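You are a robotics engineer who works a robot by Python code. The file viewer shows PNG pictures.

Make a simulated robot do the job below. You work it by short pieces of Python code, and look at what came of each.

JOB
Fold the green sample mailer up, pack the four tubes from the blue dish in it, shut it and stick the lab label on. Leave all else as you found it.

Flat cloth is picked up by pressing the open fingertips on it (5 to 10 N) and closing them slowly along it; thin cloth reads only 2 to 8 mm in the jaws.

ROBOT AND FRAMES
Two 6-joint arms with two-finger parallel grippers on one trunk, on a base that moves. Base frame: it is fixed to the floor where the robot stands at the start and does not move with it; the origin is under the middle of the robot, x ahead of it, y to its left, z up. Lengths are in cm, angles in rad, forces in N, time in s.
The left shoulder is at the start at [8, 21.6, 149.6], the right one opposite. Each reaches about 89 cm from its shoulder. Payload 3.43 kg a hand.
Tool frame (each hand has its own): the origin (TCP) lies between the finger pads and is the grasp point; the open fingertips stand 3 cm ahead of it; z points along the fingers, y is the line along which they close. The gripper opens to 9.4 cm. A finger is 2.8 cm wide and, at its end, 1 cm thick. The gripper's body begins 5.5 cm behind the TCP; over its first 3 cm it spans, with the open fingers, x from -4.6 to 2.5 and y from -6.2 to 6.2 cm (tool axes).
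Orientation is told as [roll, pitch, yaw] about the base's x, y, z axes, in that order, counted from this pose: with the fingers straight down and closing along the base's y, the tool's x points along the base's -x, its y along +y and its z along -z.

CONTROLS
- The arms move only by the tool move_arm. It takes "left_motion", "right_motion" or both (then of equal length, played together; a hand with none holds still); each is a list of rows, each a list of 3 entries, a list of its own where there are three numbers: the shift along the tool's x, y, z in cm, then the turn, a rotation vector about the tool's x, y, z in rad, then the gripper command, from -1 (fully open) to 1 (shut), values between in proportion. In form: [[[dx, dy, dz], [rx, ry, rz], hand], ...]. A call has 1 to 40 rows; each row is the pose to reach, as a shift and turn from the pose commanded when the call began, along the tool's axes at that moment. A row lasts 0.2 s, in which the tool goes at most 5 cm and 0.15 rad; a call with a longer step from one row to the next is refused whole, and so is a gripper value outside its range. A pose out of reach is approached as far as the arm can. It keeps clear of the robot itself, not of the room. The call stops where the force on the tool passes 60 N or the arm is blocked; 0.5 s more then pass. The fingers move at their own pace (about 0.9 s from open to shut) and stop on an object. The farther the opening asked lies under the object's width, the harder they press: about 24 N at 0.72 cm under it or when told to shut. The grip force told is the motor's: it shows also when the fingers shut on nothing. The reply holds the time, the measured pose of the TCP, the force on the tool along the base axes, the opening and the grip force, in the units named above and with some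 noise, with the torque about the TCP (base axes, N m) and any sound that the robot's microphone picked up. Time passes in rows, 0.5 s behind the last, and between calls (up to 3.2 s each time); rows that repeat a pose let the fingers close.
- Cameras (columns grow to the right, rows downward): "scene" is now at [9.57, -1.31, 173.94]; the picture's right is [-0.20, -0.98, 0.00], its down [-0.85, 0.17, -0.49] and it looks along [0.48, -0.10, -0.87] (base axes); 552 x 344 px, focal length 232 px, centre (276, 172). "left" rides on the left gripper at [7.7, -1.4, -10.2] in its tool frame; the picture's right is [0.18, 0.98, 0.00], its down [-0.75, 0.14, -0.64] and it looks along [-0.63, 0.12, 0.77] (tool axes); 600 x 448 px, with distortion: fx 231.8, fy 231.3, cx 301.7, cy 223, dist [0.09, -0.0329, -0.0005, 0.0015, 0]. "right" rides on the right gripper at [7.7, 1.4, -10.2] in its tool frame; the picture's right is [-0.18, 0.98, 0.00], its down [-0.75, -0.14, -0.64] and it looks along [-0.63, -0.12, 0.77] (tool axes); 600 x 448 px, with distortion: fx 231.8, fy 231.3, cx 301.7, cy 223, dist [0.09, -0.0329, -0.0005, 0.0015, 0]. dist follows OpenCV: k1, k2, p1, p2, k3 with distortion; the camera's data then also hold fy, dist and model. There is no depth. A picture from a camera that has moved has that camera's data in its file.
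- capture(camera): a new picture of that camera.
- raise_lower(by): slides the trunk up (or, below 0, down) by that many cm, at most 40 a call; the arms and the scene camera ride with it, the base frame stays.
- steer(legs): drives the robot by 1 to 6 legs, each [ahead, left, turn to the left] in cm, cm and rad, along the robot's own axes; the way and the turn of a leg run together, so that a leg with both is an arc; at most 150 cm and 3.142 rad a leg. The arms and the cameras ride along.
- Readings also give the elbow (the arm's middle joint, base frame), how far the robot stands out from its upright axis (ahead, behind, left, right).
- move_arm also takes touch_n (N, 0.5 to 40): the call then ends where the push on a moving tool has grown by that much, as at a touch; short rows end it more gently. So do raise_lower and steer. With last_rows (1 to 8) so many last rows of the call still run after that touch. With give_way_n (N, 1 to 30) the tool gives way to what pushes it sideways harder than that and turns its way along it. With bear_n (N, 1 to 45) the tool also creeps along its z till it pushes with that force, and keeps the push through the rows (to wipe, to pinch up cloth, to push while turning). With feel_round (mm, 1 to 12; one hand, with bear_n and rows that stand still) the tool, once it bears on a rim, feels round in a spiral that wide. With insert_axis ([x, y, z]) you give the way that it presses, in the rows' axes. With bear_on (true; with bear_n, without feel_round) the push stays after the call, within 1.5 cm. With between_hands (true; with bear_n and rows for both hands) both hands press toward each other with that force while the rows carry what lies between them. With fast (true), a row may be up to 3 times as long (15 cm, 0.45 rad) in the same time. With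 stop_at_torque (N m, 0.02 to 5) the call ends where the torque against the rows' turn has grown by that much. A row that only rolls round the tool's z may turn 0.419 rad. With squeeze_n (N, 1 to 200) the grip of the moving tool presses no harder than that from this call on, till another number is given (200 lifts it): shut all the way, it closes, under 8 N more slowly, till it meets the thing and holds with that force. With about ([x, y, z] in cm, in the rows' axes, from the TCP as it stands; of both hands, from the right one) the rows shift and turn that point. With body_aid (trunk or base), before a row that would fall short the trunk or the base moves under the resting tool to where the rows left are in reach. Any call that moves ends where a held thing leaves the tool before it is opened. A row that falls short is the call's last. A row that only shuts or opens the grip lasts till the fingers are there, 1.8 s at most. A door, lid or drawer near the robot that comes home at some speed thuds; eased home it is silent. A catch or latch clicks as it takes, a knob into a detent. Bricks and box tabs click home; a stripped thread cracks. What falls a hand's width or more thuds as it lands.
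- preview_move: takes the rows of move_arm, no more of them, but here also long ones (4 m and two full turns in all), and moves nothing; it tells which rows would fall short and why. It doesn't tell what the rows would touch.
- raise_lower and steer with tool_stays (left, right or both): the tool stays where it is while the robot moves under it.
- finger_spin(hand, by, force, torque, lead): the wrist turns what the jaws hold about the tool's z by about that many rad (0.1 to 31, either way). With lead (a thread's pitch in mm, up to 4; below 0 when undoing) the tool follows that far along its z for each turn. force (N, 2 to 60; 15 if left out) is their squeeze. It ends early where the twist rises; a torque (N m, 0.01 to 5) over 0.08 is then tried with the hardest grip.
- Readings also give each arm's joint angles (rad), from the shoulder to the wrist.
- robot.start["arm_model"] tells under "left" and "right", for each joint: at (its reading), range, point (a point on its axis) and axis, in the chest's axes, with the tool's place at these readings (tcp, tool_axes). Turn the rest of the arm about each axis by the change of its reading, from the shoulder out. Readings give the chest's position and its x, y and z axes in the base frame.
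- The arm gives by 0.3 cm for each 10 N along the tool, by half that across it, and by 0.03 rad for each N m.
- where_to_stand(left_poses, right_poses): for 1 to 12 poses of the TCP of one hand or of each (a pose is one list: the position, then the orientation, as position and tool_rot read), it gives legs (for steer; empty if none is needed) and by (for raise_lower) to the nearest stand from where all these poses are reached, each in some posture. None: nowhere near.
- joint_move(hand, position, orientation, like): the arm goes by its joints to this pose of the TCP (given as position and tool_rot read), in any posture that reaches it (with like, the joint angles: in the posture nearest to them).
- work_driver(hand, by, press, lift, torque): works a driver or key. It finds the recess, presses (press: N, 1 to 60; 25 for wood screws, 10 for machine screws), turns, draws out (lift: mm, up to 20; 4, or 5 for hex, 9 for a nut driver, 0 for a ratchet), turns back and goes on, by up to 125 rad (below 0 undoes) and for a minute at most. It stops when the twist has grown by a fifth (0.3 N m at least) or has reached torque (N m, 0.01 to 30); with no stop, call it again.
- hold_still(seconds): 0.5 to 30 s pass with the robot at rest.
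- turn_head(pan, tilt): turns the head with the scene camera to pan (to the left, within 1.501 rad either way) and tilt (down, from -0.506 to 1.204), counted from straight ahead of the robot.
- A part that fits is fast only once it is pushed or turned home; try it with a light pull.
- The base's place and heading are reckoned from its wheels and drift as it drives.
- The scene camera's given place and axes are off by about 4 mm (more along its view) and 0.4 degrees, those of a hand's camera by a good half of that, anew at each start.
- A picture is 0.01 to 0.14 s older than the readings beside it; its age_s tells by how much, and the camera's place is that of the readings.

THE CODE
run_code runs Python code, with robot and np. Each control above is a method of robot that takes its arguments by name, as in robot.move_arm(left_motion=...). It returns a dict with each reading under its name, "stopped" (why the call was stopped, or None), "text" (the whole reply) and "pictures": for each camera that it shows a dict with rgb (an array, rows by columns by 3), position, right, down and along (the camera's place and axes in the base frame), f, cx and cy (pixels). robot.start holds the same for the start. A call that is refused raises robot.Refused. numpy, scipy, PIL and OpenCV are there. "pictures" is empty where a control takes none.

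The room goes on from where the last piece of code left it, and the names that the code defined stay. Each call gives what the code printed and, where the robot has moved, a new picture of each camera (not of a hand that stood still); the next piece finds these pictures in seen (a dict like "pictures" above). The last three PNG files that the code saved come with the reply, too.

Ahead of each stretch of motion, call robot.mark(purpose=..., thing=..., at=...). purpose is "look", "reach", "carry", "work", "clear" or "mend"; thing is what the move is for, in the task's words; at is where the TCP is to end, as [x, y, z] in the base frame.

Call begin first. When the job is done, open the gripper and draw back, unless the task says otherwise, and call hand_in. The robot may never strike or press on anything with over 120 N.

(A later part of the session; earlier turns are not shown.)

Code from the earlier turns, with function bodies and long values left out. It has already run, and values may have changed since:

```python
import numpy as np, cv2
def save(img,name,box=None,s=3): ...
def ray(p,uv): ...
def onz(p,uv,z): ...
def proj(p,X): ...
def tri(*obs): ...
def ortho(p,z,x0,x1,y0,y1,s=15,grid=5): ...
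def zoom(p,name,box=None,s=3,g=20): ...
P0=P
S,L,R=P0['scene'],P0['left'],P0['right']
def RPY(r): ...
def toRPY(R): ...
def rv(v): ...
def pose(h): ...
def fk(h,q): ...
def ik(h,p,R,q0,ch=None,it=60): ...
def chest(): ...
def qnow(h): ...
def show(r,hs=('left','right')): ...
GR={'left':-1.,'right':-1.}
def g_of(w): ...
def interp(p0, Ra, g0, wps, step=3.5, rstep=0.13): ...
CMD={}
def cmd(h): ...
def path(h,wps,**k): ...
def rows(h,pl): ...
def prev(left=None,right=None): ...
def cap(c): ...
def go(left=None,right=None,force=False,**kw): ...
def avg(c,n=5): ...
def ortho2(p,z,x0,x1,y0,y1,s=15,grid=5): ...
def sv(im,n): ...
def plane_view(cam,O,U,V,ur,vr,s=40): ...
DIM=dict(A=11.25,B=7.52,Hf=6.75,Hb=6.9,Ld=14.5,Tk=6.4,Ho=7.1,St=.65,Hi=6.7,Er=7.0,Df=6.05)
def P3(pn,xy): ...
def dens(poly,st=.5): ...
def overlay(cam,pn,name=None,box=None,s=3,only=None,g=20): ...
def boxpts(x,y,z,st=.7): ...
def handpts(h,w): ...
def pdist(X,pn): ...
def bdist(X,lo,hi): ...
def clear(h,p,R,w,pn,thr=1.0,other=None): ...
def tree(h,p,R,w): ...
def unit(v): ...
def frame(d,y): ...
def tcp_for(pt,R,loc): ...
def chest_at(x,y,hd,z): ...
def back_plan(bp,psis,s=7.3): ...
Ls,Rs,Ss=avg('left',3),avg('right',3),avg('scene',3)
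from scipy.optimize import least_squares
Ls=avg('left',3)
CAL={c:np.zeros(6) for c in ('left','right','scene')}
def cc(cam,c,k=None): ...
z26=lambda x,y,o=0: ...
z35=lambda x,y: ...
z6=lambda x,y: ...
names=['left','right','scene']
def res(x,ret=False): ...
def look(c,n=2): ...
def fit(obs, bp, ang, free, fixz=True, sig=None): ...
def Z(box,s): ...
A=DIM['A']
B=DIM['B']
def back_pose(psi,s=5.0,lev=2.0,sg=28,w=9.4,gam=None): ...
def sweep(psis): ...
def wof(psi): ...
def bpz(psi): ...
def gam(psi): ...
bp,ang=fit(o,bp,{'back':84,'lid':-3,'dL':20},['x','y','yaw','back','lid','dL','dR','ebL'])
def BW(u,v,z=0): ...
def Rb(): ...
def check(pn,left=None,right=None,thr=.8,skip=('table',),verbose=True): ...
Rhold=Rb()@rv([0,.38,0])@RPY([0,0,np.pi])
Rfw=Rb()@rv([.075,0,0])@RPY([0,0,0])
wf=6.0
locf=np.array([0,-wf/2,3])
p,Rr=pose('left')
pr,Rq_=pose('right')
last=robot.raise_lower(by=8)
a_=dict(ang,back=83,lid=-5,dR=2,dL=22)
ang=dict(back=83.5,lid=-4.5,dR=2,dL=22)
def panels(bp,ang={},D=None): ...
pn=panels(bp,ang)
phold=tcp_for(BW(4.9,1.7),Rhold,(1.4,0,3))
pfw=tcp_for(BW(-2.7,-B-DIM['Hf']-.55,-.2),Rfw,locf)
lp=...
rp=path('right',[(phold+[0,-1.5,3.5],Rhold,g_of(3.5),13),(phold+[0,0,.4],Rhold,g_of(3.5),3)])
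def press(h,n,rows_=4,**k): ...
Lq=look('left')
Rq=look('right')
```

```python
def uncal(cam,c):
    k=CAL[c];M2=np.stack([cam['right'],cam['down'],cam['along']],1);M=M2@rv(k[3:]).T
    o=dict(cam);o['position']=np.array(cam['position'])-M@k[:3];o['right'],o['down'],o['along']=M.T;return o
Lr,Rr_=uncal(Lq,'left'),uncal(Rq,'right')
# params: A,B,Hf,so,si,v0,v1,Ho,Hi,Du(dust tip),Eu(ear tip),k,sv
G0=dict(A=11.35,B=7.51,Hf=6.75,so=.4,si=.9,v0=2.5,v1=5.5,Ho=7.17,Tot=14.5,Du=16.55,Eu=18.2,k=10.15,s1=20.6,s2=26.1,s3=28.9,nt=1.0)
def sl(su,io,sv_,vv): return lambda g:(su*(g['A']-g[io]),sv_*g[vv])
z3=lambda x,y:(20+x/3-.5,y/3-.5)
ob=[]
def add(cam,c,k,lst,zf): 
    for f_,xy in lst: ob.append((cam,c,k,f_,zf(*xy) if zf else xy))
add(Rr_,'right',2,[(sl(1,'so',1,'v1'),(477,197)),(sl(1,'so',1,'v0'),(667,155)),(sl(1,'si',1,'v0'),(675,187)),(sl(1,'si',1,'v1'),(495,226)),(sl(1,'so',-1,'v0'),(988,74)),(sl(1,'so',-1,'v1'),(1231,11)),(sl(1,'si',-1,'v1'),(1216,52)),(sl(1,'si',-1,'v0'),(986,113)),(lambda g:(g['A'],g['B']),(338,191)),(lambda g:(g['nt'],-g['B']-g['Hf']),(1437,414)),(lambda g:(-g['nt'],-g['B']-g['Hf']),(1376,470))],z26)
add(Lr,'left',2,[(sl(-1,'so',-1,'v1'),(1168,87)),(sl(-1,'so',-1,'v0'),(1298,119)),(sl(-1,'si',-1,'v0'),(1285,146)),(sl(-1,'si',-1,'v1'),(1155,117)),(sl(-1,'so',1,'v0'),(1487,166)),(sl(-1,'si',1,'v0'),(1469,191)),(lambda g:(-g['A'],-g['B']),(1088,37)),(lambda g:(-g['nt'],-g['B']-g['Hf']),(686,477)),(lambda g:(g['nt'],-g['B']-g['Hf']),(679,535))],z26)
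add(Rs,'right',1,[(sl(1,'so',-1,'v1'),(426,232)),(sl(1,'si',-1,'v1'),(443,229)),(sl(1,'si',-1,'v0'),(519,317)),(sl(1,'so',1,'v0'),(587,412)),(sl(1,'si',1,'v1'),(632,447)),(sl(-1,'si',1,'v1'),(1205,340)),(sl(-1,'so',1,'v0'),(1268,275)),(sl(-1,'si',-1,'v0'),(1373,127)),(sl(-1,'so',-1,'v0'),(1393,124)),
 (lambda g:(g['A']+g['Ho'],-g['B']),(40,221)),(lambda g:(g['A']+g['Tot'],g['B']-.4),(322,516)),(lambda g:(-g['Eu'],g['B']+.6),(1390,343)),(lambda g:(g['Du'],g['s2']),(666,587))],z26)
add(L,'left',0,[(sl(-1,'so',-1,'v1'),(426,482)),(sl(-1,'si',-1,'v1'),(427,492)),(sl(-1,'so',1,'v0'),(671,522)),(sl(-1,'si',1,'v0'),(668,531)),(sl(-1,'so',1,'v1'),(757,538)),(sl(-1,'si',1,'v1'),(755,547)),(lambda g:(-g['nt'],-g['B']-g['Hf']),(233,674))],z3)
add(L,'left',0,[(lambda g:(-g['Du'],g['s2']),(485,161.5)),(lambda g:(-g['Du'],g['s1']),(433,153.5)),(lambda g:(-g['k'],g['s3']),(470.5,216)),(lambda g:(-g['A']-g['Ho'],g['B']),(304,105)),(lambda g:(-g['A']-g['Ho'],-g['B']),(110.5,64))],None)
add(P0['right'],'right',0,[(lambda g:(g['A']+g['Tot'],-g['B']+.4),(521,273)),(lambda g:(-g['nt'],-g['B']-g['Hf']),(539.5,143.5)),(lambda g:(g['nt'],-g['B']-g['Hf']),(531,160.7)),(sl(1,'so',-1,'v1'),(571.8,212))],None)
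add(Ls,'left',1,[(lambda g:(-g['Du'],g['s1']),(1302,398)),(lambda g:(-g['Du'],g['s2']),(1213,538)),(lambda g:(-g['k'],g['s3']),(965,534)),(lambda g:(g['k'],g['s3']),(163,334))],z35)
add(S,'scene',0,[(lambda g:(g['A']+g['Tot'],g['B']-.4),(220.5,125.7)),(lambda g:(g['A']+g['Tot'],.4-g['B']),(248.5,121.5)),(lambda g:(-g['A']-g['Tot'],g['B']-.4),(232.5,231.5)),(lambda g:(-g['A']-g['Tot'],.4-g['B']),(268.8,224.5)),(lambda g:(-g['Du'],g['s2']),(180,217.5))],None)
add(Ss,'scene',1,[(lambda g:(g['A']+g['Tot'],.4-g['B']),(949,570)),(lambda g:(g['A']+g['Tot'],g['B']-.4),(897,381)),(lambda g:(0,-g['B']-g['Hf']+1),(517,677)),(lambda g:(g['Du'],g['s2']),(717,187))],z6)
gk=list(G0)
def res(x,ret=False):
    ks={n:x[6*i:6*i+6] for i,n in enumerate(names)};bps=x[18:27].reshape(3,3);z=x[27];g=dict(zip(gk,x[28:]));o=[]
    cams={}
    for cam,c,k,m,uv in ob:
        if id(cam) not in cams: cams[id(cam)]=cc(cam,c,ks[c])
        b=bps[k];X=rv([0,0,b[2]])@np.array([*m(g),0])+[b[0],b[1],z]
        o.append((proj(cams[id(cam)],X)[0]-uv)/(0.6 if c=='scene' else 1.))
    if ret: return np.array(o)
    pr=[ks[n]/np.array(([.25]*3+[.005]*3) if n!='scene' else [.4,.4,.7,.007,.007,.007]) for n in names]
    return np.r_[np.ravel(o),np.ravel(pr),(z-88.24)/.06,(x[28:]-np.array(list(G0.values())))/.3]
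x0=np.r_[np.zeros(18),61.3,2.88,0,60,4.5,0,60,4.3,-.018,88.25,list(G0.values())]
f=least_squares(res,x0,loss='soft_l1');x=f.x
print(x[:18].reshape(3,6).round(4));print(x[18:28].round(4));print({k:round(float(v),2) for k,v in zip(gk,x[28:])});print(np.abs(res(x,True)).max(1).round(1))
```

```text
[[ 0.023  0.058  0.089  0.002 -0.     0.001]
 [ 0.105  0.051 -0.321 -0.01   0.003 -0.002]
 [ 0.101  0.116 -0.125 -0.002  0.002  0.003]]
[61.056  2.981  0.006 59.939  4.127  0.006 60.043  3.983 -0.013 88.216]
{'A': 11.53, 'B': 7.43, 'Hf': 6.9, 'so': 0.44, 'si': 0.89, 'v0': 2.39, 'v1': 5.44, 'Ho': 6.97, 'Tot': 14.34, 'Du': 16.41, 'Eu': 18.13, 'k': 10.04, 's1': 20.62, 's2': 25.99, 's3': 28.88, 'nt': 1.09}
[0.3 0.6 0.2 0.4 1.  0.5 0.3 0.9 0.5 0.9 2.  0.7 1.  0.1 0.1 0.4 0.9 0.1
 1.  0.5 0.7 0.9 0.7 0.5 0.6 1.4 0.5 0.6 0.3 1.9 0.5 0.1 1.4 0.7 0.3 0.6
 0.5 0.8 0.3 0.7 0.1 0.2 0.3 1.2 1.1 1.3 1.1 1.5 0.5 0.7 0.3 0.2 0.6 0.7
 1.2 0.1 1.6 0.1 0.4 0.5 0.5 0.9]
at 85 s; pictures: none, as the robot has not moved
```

```python
for i,n in enumerate(names): CAL[n]=x[6*i:6*i+6].copy()
DIM.update(A=11.52,B=7.43,Hf=6.9,Ho=6.98,St=.66,Hi=6.7,l=10.38,Df=6.03,Er=6.83,Hb=6.95,Ld=14.5,k=10.04,ea=.24)
A,B,F,Hb,Hi,Ho,Hf,Ld=[DIM[k] for k in('A','B','Df','Hb','Hi','Ho','Hf','Ld')]
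bp=(x[24],x[25],88.22,x[26],0,0);pn=panels(bp,ang)
Rfw=Rb()@rv([.08,0,0])@RPY([0,0,0])
def fwp(d,z,R_=None,u=-2.7): 
    R_=Rfw if R_ is None else R_;X=BW(u,-B-Hf+d);X[2]=z;return tcp_for(X,R_,locf),R_,g_of(wf)
robot.mark(purpose='reach',thing='green sample mailer (front wall)',at=fwp(0,88)[0].tolist())
go(path('left',[fwp(-.5,88.8)+(2,),fwp(-.45,88.02)+(2,),fwp(-.45,88.02)+(2,)]))
p,Rr=pose('left');print('tip',(p+Rr@locf).round(2),'edge',BW(-2.7,-B-Hf))
```

```text
t 86.1 stopped None base [57.88, -57.09, 1.557] chest [57.65, -57.7, 141.8]
left [57.29, -7.93, 91.32] [0.083, 0.001, -0.008] F [-0.3, 0.0, 1.4] T [-0.1, 0.04, 0.01] w 5.98 g 0.2 q [-0.473, 0.265, 0.0, 1.541, -0.037, -1.737, -1.098]
>> left joints allow a turn about the tool's z of: [1.92, -4.014]
tip [ 57.26 -10.67  88.08] edge [ 57.152 -10.31   88.22 ]
at 86 s; pictures: scene, left
```

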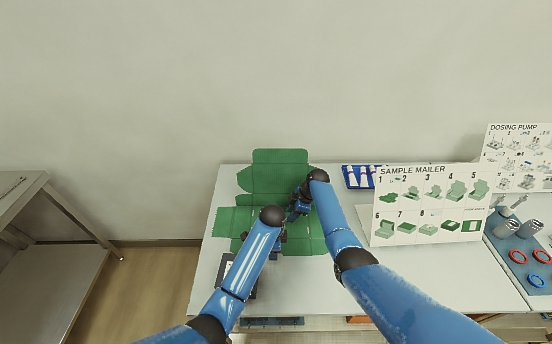

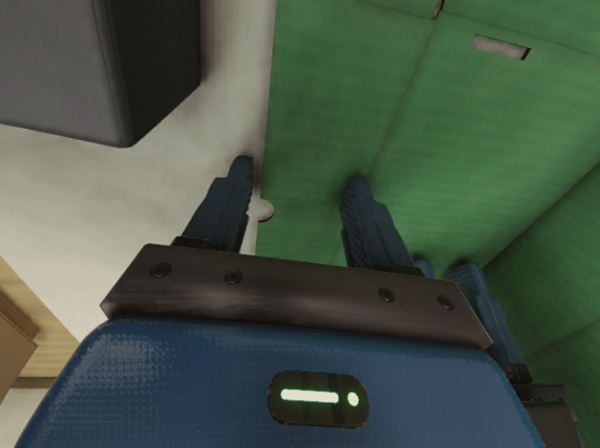

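```python
Rfw=Rb()@rv([.05,0,0])@RPY([0,0,0])
CMD['left']=fwp(-.45,88.02,Rb()@rv([.08,0,0])@RPY([0,0,0]))[:2]
robot.mark(purpose='work',thing='green sample mailer (fold the front wall up)',at=[57.3,3,96])
go(path('left',[fwp(-.2,87.98)+(1,),fwp(.45,87.98)+(3,),fwp(.45,87.98)+(2,)]))
p,Rr=pose('left');print('tip',(p+Rr@np.array([0,-last['left_width']/2,3])).round(2),last['right_ft_force'])
overlay(look('left'),pn,'a.png',(200,100,400,260),6)
```

```text
t 87.4 stopped None base [57.89, -57.1, 1.557] chest [57.69, -57.77, 141.76]
left [57.28, -7.28, 91.24] [0.044, 0.0, -0.01] F [0.5, -6.4, 2.2] T [-0.31, 0.03, -0.03] w 6.11 g 3.6 q [-0.457, 0.307, 0.0, 1.478, -0.017, -1.751, -1.114]
>> left joints allow a turn about the tool's z of: [1.745, -4.014]
tip [ 57.25 -10.2   88.11] [0.2, -3.5, 25.1]
at 87 s; pictures: scene, left, a.png
```

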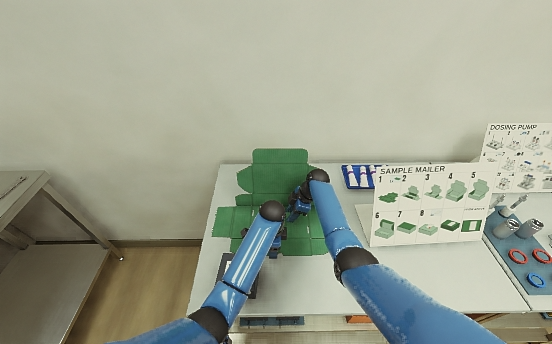

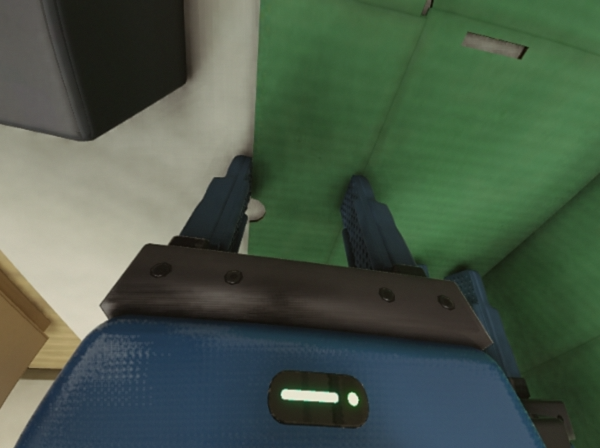

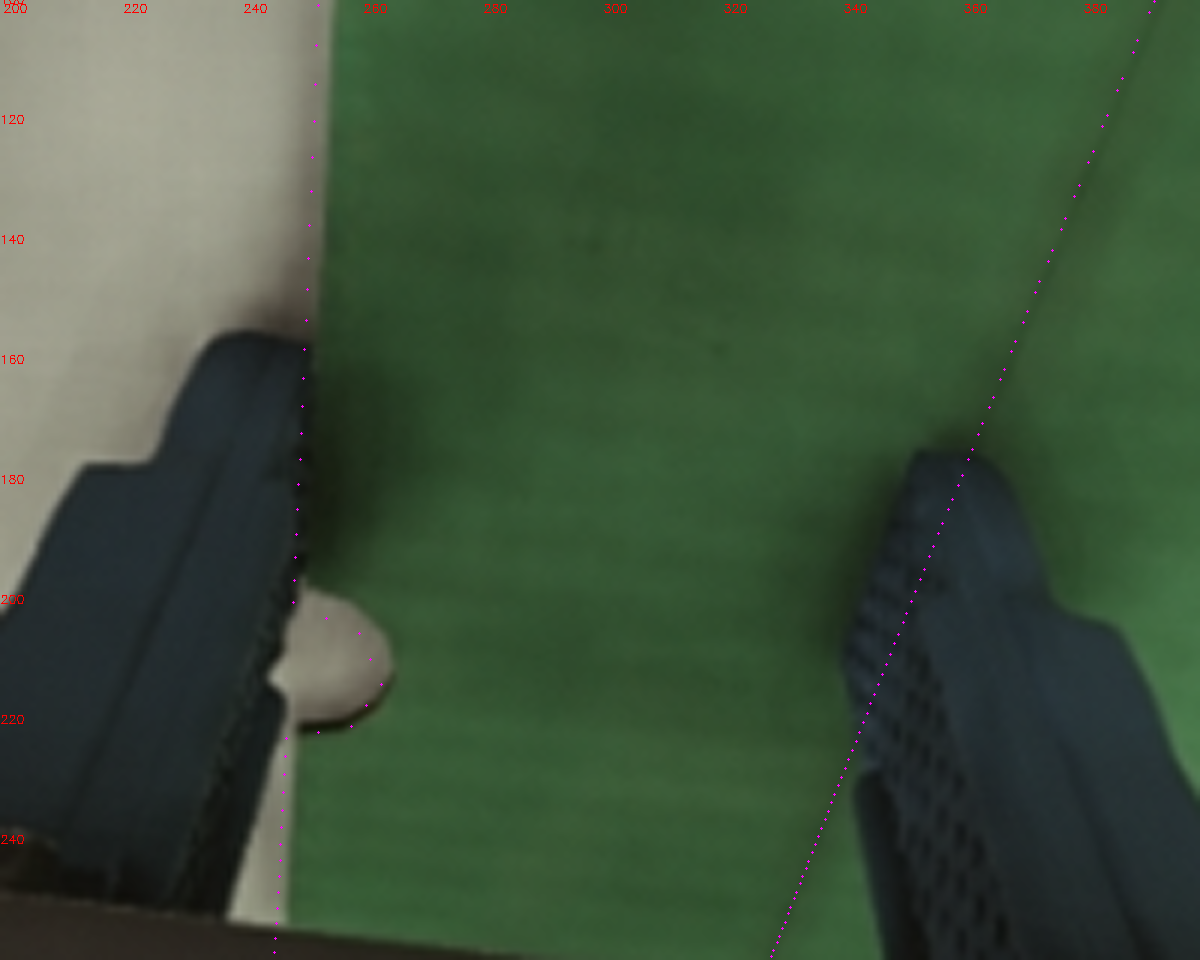

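```python
def fwa(phi,r_,tilt,u=-2.7,w=wf):
    a=np.radians(phi);X=BW(u,-B-r_*np.cos(a),.2+r_*np.sin(a));R_=Rb()@rv([np.radians(tilt),0,0])@RPY([0,0,0])
    return tcp_for(X,R_,(0,-w/2,3)),R_,g_of(w)
go(path('left',[fwa(ph_,r_,3) for ph_,r_ in ((-3,6.25),(-1,6.17),(3,6.15),(9,6.15),(16,6.15),(24,6.15),(32,6.15),(40,6.15),(48,6.15))]))
Lq=look('left');overlay(Lq,panels(bp,dict(ang,front=50)),'a.png',(100,0,500,280),3.5)
```

```text
!! left off by [ 0.21  0.35 -0.08]
t 90.4 stopped None base [57.88, -57.09, 1.557] chest [57.69, -57.69, 141.62]
left [57.44, -4.34, 96.06] [0.055, 0.0, -0.008] F [-0.5, 0.6, 0.3] T [0.0, 0.0, -0.01] w 5.95 g 0.1 q [-0.436, 0.396, 0.0, 1.499, -0.023, -1.848, -1.134]
>> left joints allow a turn about the tool's z of: [1.745, -4.014]
at 90 s; pictures: scene, left, a.png
```

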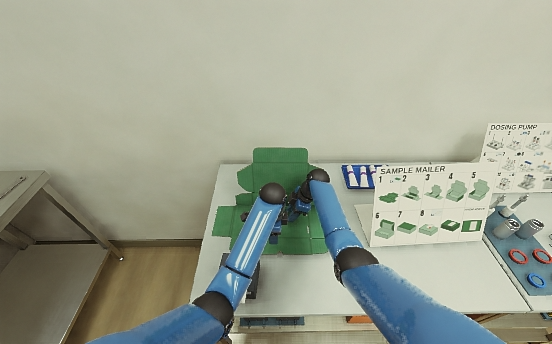

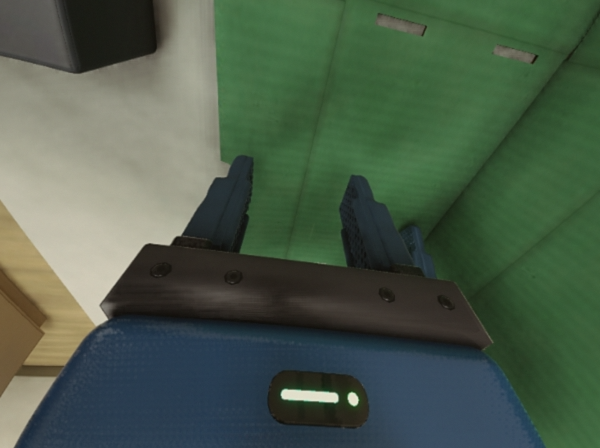

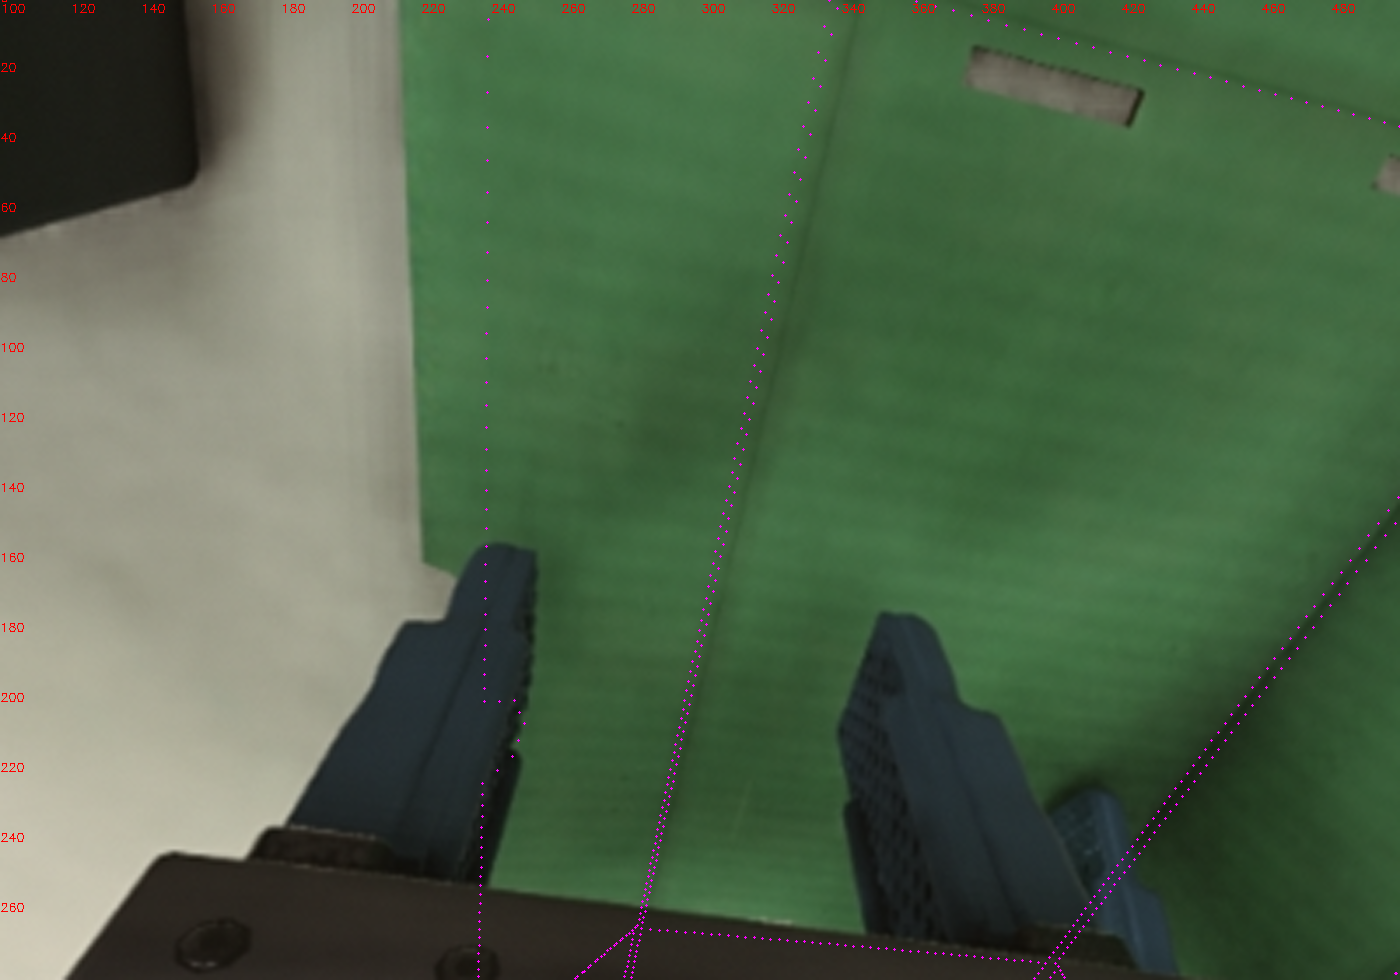

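```python
Rq=look('right');zl=Z((100,0),3.5)
so,si,v0,v1=.44,.89,2.39,5.44
overlay(Rq,panels(bp,ang),'a.png',(150,0,600,260),3.4)
```

```text
at 90 s; pictures: a.png
```

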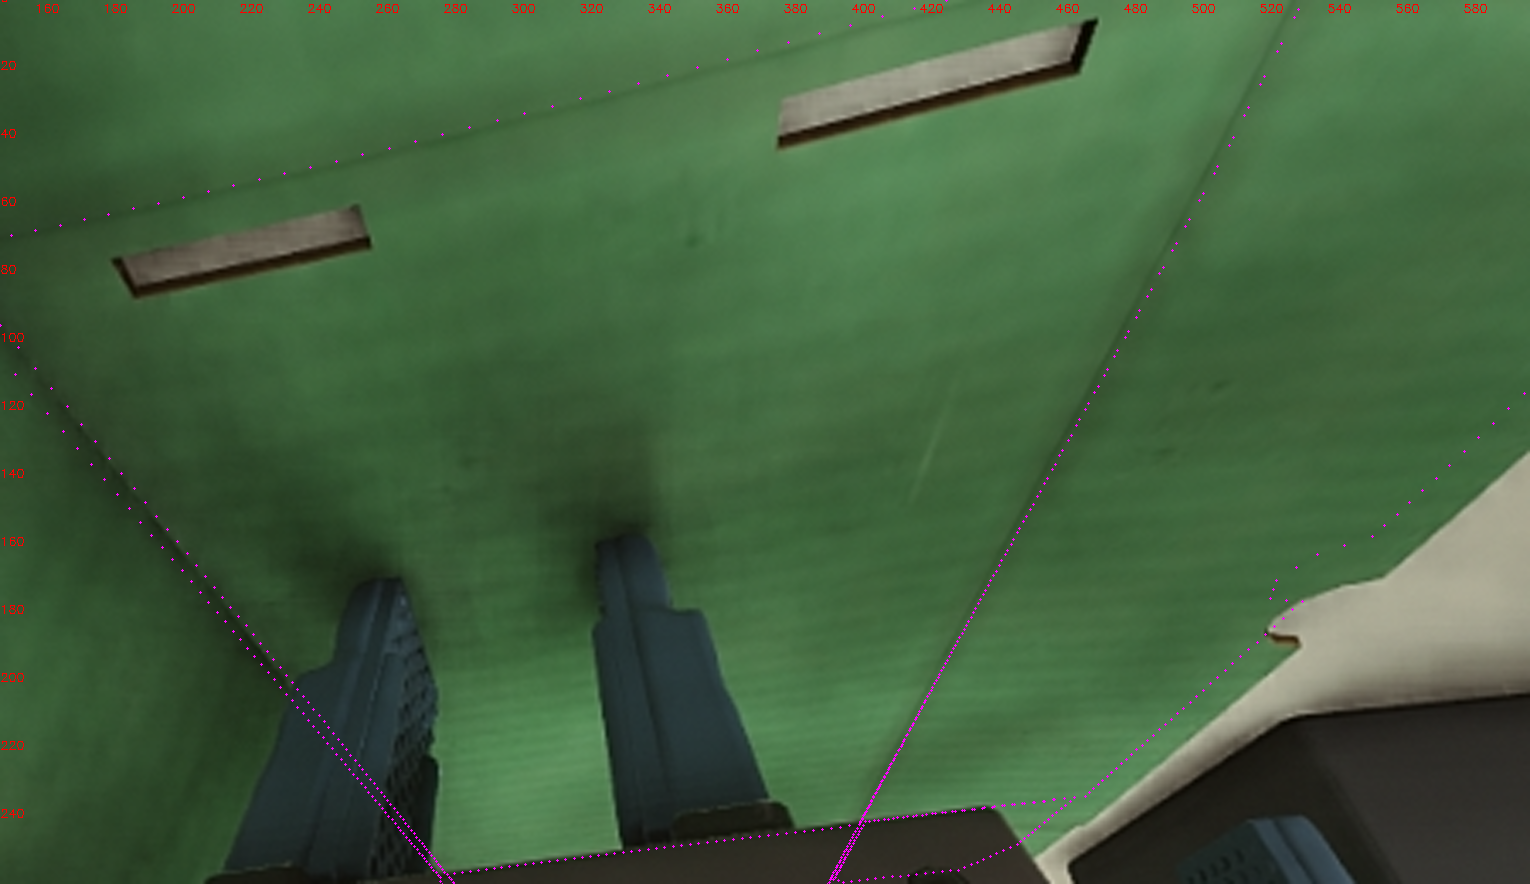

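```python
zr=Z((150,0),3.4)
def slot(cam,su,sv_,pts,z_):  # order: outer v0, outer v1, inner v1, inner v0
    loc_=[(su*(A-so),sv_*v0),(su*(A-so),sv_*v1),(su*(A-si),sv_*v1),(su*(A-si),sv_*v0)]
    return [(cam,'base',l,z_(*p)) for l,p in zip(loc_,pts) if p]
o=slot(Rq,1,1,[(359,204),(111,258),(135,298),(371,246)],zr)+slot(Rq,1,-1,[(780,99),(1098,18),(1079,71),(777,150)],zr)+slot(Lq,-1,-1,[(1143,90),(975,45),(963,86),(1131,127)],zl)
o+=[(Rq,'front',(-1.09,Hf),zr(1385,578)),(Rq,'front',(1.09,Hf),zr(1300,646)),(Lq,'front',(1.09,Hf),zl(423,563))]
bp,ang=fit(o,bp,dict(ang,front=5),['x','y','yaw','front'])
```

```text
fit [60.014  4.199 88.22  -0.023  0.     0.   ] {'back': 83.5, 'lid': -4.5, 'dR': 2.0, 'dL': 22.0, 'front': 7.7} res [0.2 0.7 1.3 0.3 0.8 1.6 1.7 0.3 1.3 1.2 0.3 0.8 1.  0.6 1.7]
at 90 s; pictures: none, as the robot has not moved
```

```python
CMD.pop('left',None)
app=[fwa(28,8.3,9,-2.5)+(2,),fwa(8,7.7,17,-2.5)+(2,),fwa(0,7.15,20,-2.5)+(2,)]
arc=[fwa(*k,-2.5) for k in ((0,6.65,20),(2,6.5,22),(6,6.4,25),(12,6.3,29),(20,6.1,33),(30,5.9,36),(42,5.7,38),(55,5.5,38))]
arc2=[fwa(k,5.5,38,-2.5) for k in (68,81,94,107,118,126,130.5,130.5)]
lp=path('left',app+arc+arc2)
check({k:v for k,v in panels(bp,ang).items() if k not in('front','efL','efR')},lp)
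check({k:v for k,v in panels(bp,dict(ang,front=135)).items() if k in('front','efL','efR')},[arc2[-1]],[(*pose('right'),GR['right'])])
```

```text
0 left [57.3 -6.2 95.9] ['body/otherhand 2.0']
3 left [57.2 -8.8 93.2] ['body/disp 1.5']
4 left [57.2 -8.7 92.8] ['f-/table 0.6', 'body/disp 1.1']
5 left [57.2 -8.5 92.3] ['f-/table 0.1', 'body/disp 1.0']
6 left [57.2 -8.  92.3] ['f-/table 0.1', 'body/disp 1.1']
7 left [57.2 -8.  92.6] ['f-/table 0.3', 'body/disp 1.0']
8 left [57.2 -8.1 93.1] ['f-/table 0.7', 'body/disp 1.0']
9 left [57.2 -8.2 93.8] ['body/disp 1.0']
10 left [57.2 -8.  94.7] ['body/disp 1.1']
11 left [57.2 -7.6 95.6] ['body/disp 1.3']
12 left [57.3 -6.9 96.4] ['body/disp 1.7']
n 22 {'left': array([-0.49,  0.22,  1.65, -0.3 , -1.28, -1.09])}
0 left [57.4  0.9 96.8] ['f-/front 0.2']
0 right [64.9  6.2 91.5] ['f+/table 0.2', 'f-/table 0.2']
n 1 {'left': array([-0.49,  0.22,  1.65, -0.3 , -1.28, -1.09]), 'right': array([-0.14,  0.64,  0.91,  0.38, -1.49, -1.45])}
at 90 s; pictures: none, as the robot has not moved
```

```python
U=-2.3
app=[fwa(28,8.3,9,U)+(2,),fwa(8,7.7,17,U)+(2,),fwa(0,7.15,20,U)+(2,)]
arc=[fwa(*k,U) for k in ((0,6.65,20),(2,6.5,22),(6,6.4,25),(12,6.3,29),(20,6.1,33),(30,5.9,36),(42,5.7,38),(55,5.5,38))]
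arc2=[fwa(k,5.5,38,U) for k in (68,81,94,107,118,126,130.5)]
go(path('left',app+arc))
Lq=look('left');overlay(Lq,panels(bp,dict(ang,front=60)),'a.png',(100,0,500,280),3.5)
```

```text
t 93.5 stopped None base [57.88, -57.09, 1.559] chest [57.67, -57.69, 141.62]
left [57.45, -5.92, 97.0] [0.656, 0.006, -0.022] F [0.1, -6.2, -0.7] T [-0.23, 0.01, 0.03] w 6.06 g 2.4 q [-0.585, 0.068, 0.0, 1.848, -0.349, -1.361, -1.019]
>> left joints allow a turn about the tool's z of: [1.92, -4.014]
at 93 s; pictures: scene, left, a.png
```

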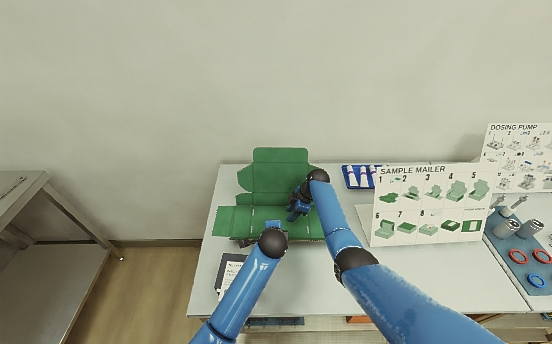

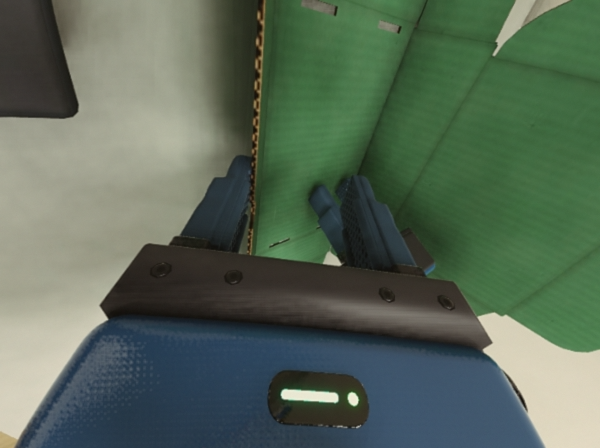

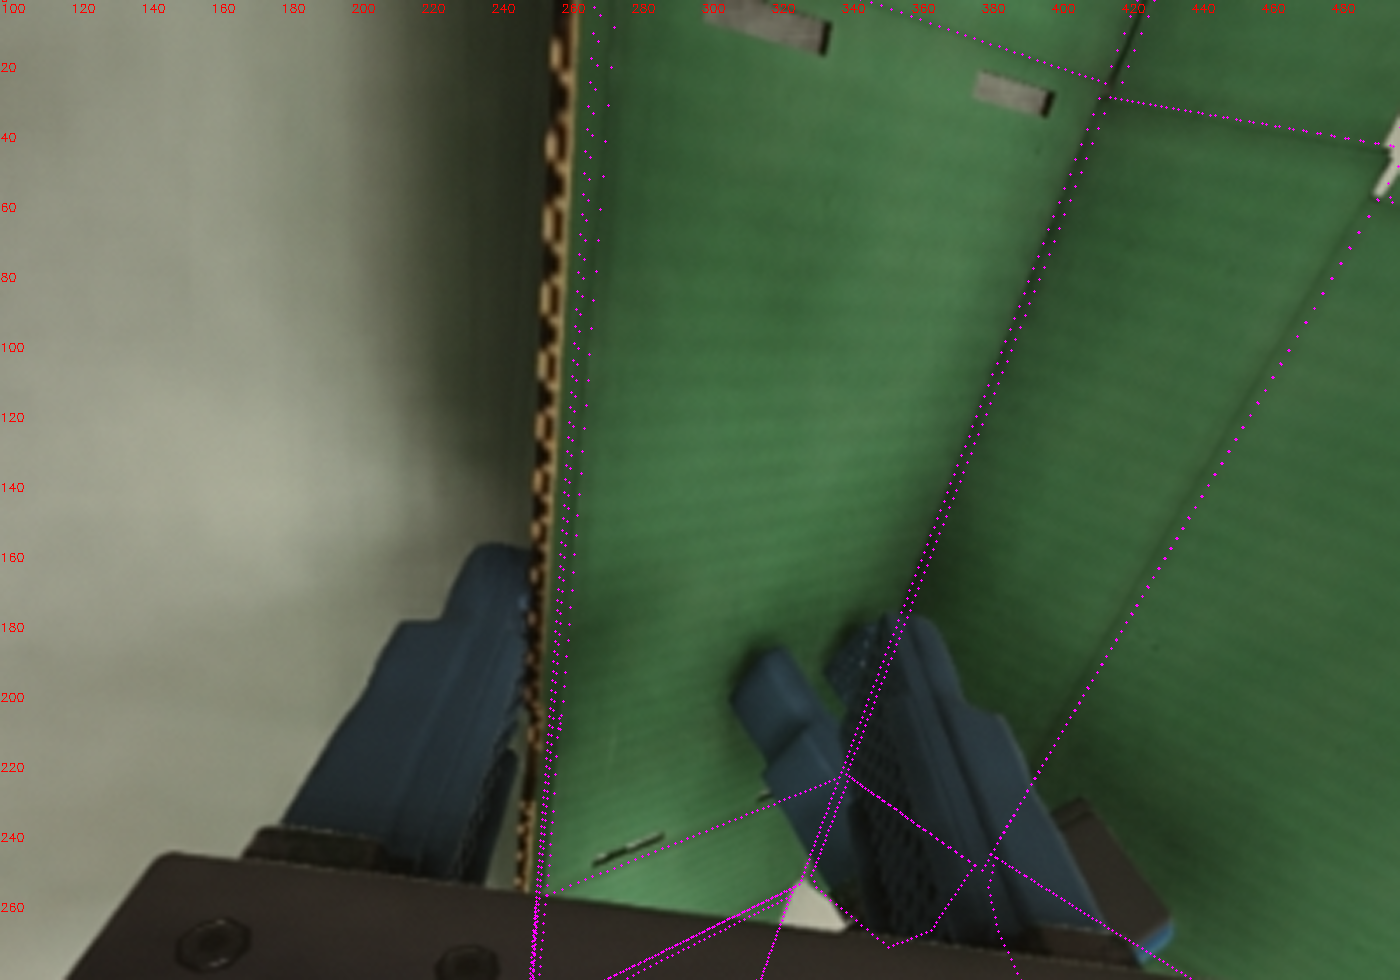

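```python
go(path('left',[fwa(k,5.5,38,U) for k in (68,81,94,107,118,127,132.5)]))
Lq1=look('left');Rq1=look('right')
go(path('left',[fwa(k,r_,38,U) for k,r_ in ((122,5.5),(108,5.6),(94,5.8),(80,6.2),(72,6.5))]))
Lq=look('left');Rq=look('right')
overlay(Lq1,panels(bp,dict(ang,front=135)),'a.png',(0,0,600,280),2.5)
overlay(Lq,panels(bp,dict(ang,front=88)),'b.png',(100,0,500,280),3.5)
overlay(Rq,panels(bp,dict(ang,front=88)),'c.png',(300,0,600,448),2.6)
```

```text
t 95.2 stopped None base [57.88, -57.09, 1.559] chest [57.61, -57.62, 141.64]
left [57.56, 1.1, 96.69] [0.659, 0.005, -0.024] F [-1.1, -5.2, 2.4] T [-0.2, 0.05, -0.01] w 6.03 g 0.3 q [-0.497, 0.227, 0.0, 1.634, -0.309, -1.279, -1.084]
>> left joints allow a turn about the tool's z of: [1.92, -4.014]
t 96.6 stopped None base [57.88, -57.09, 1.557] chest [57.56, -57.63, 141.63]
left [57.63, -4.55, 98.79] [0.666, 0.004, -0.026] F [-0.2, 0.1, 0.5] T [-0.02, 0.01, 0.01] w 5.98 g 0.1 q [-0.567, 0.105, 0.0, 1.857, -0.34, -1.391, -1.051]
>> left joints allow a turn about the tool's z of: [1.92, -4.014]
at 97 s; pictures: scene, left, a.png, b.png, c.png
```

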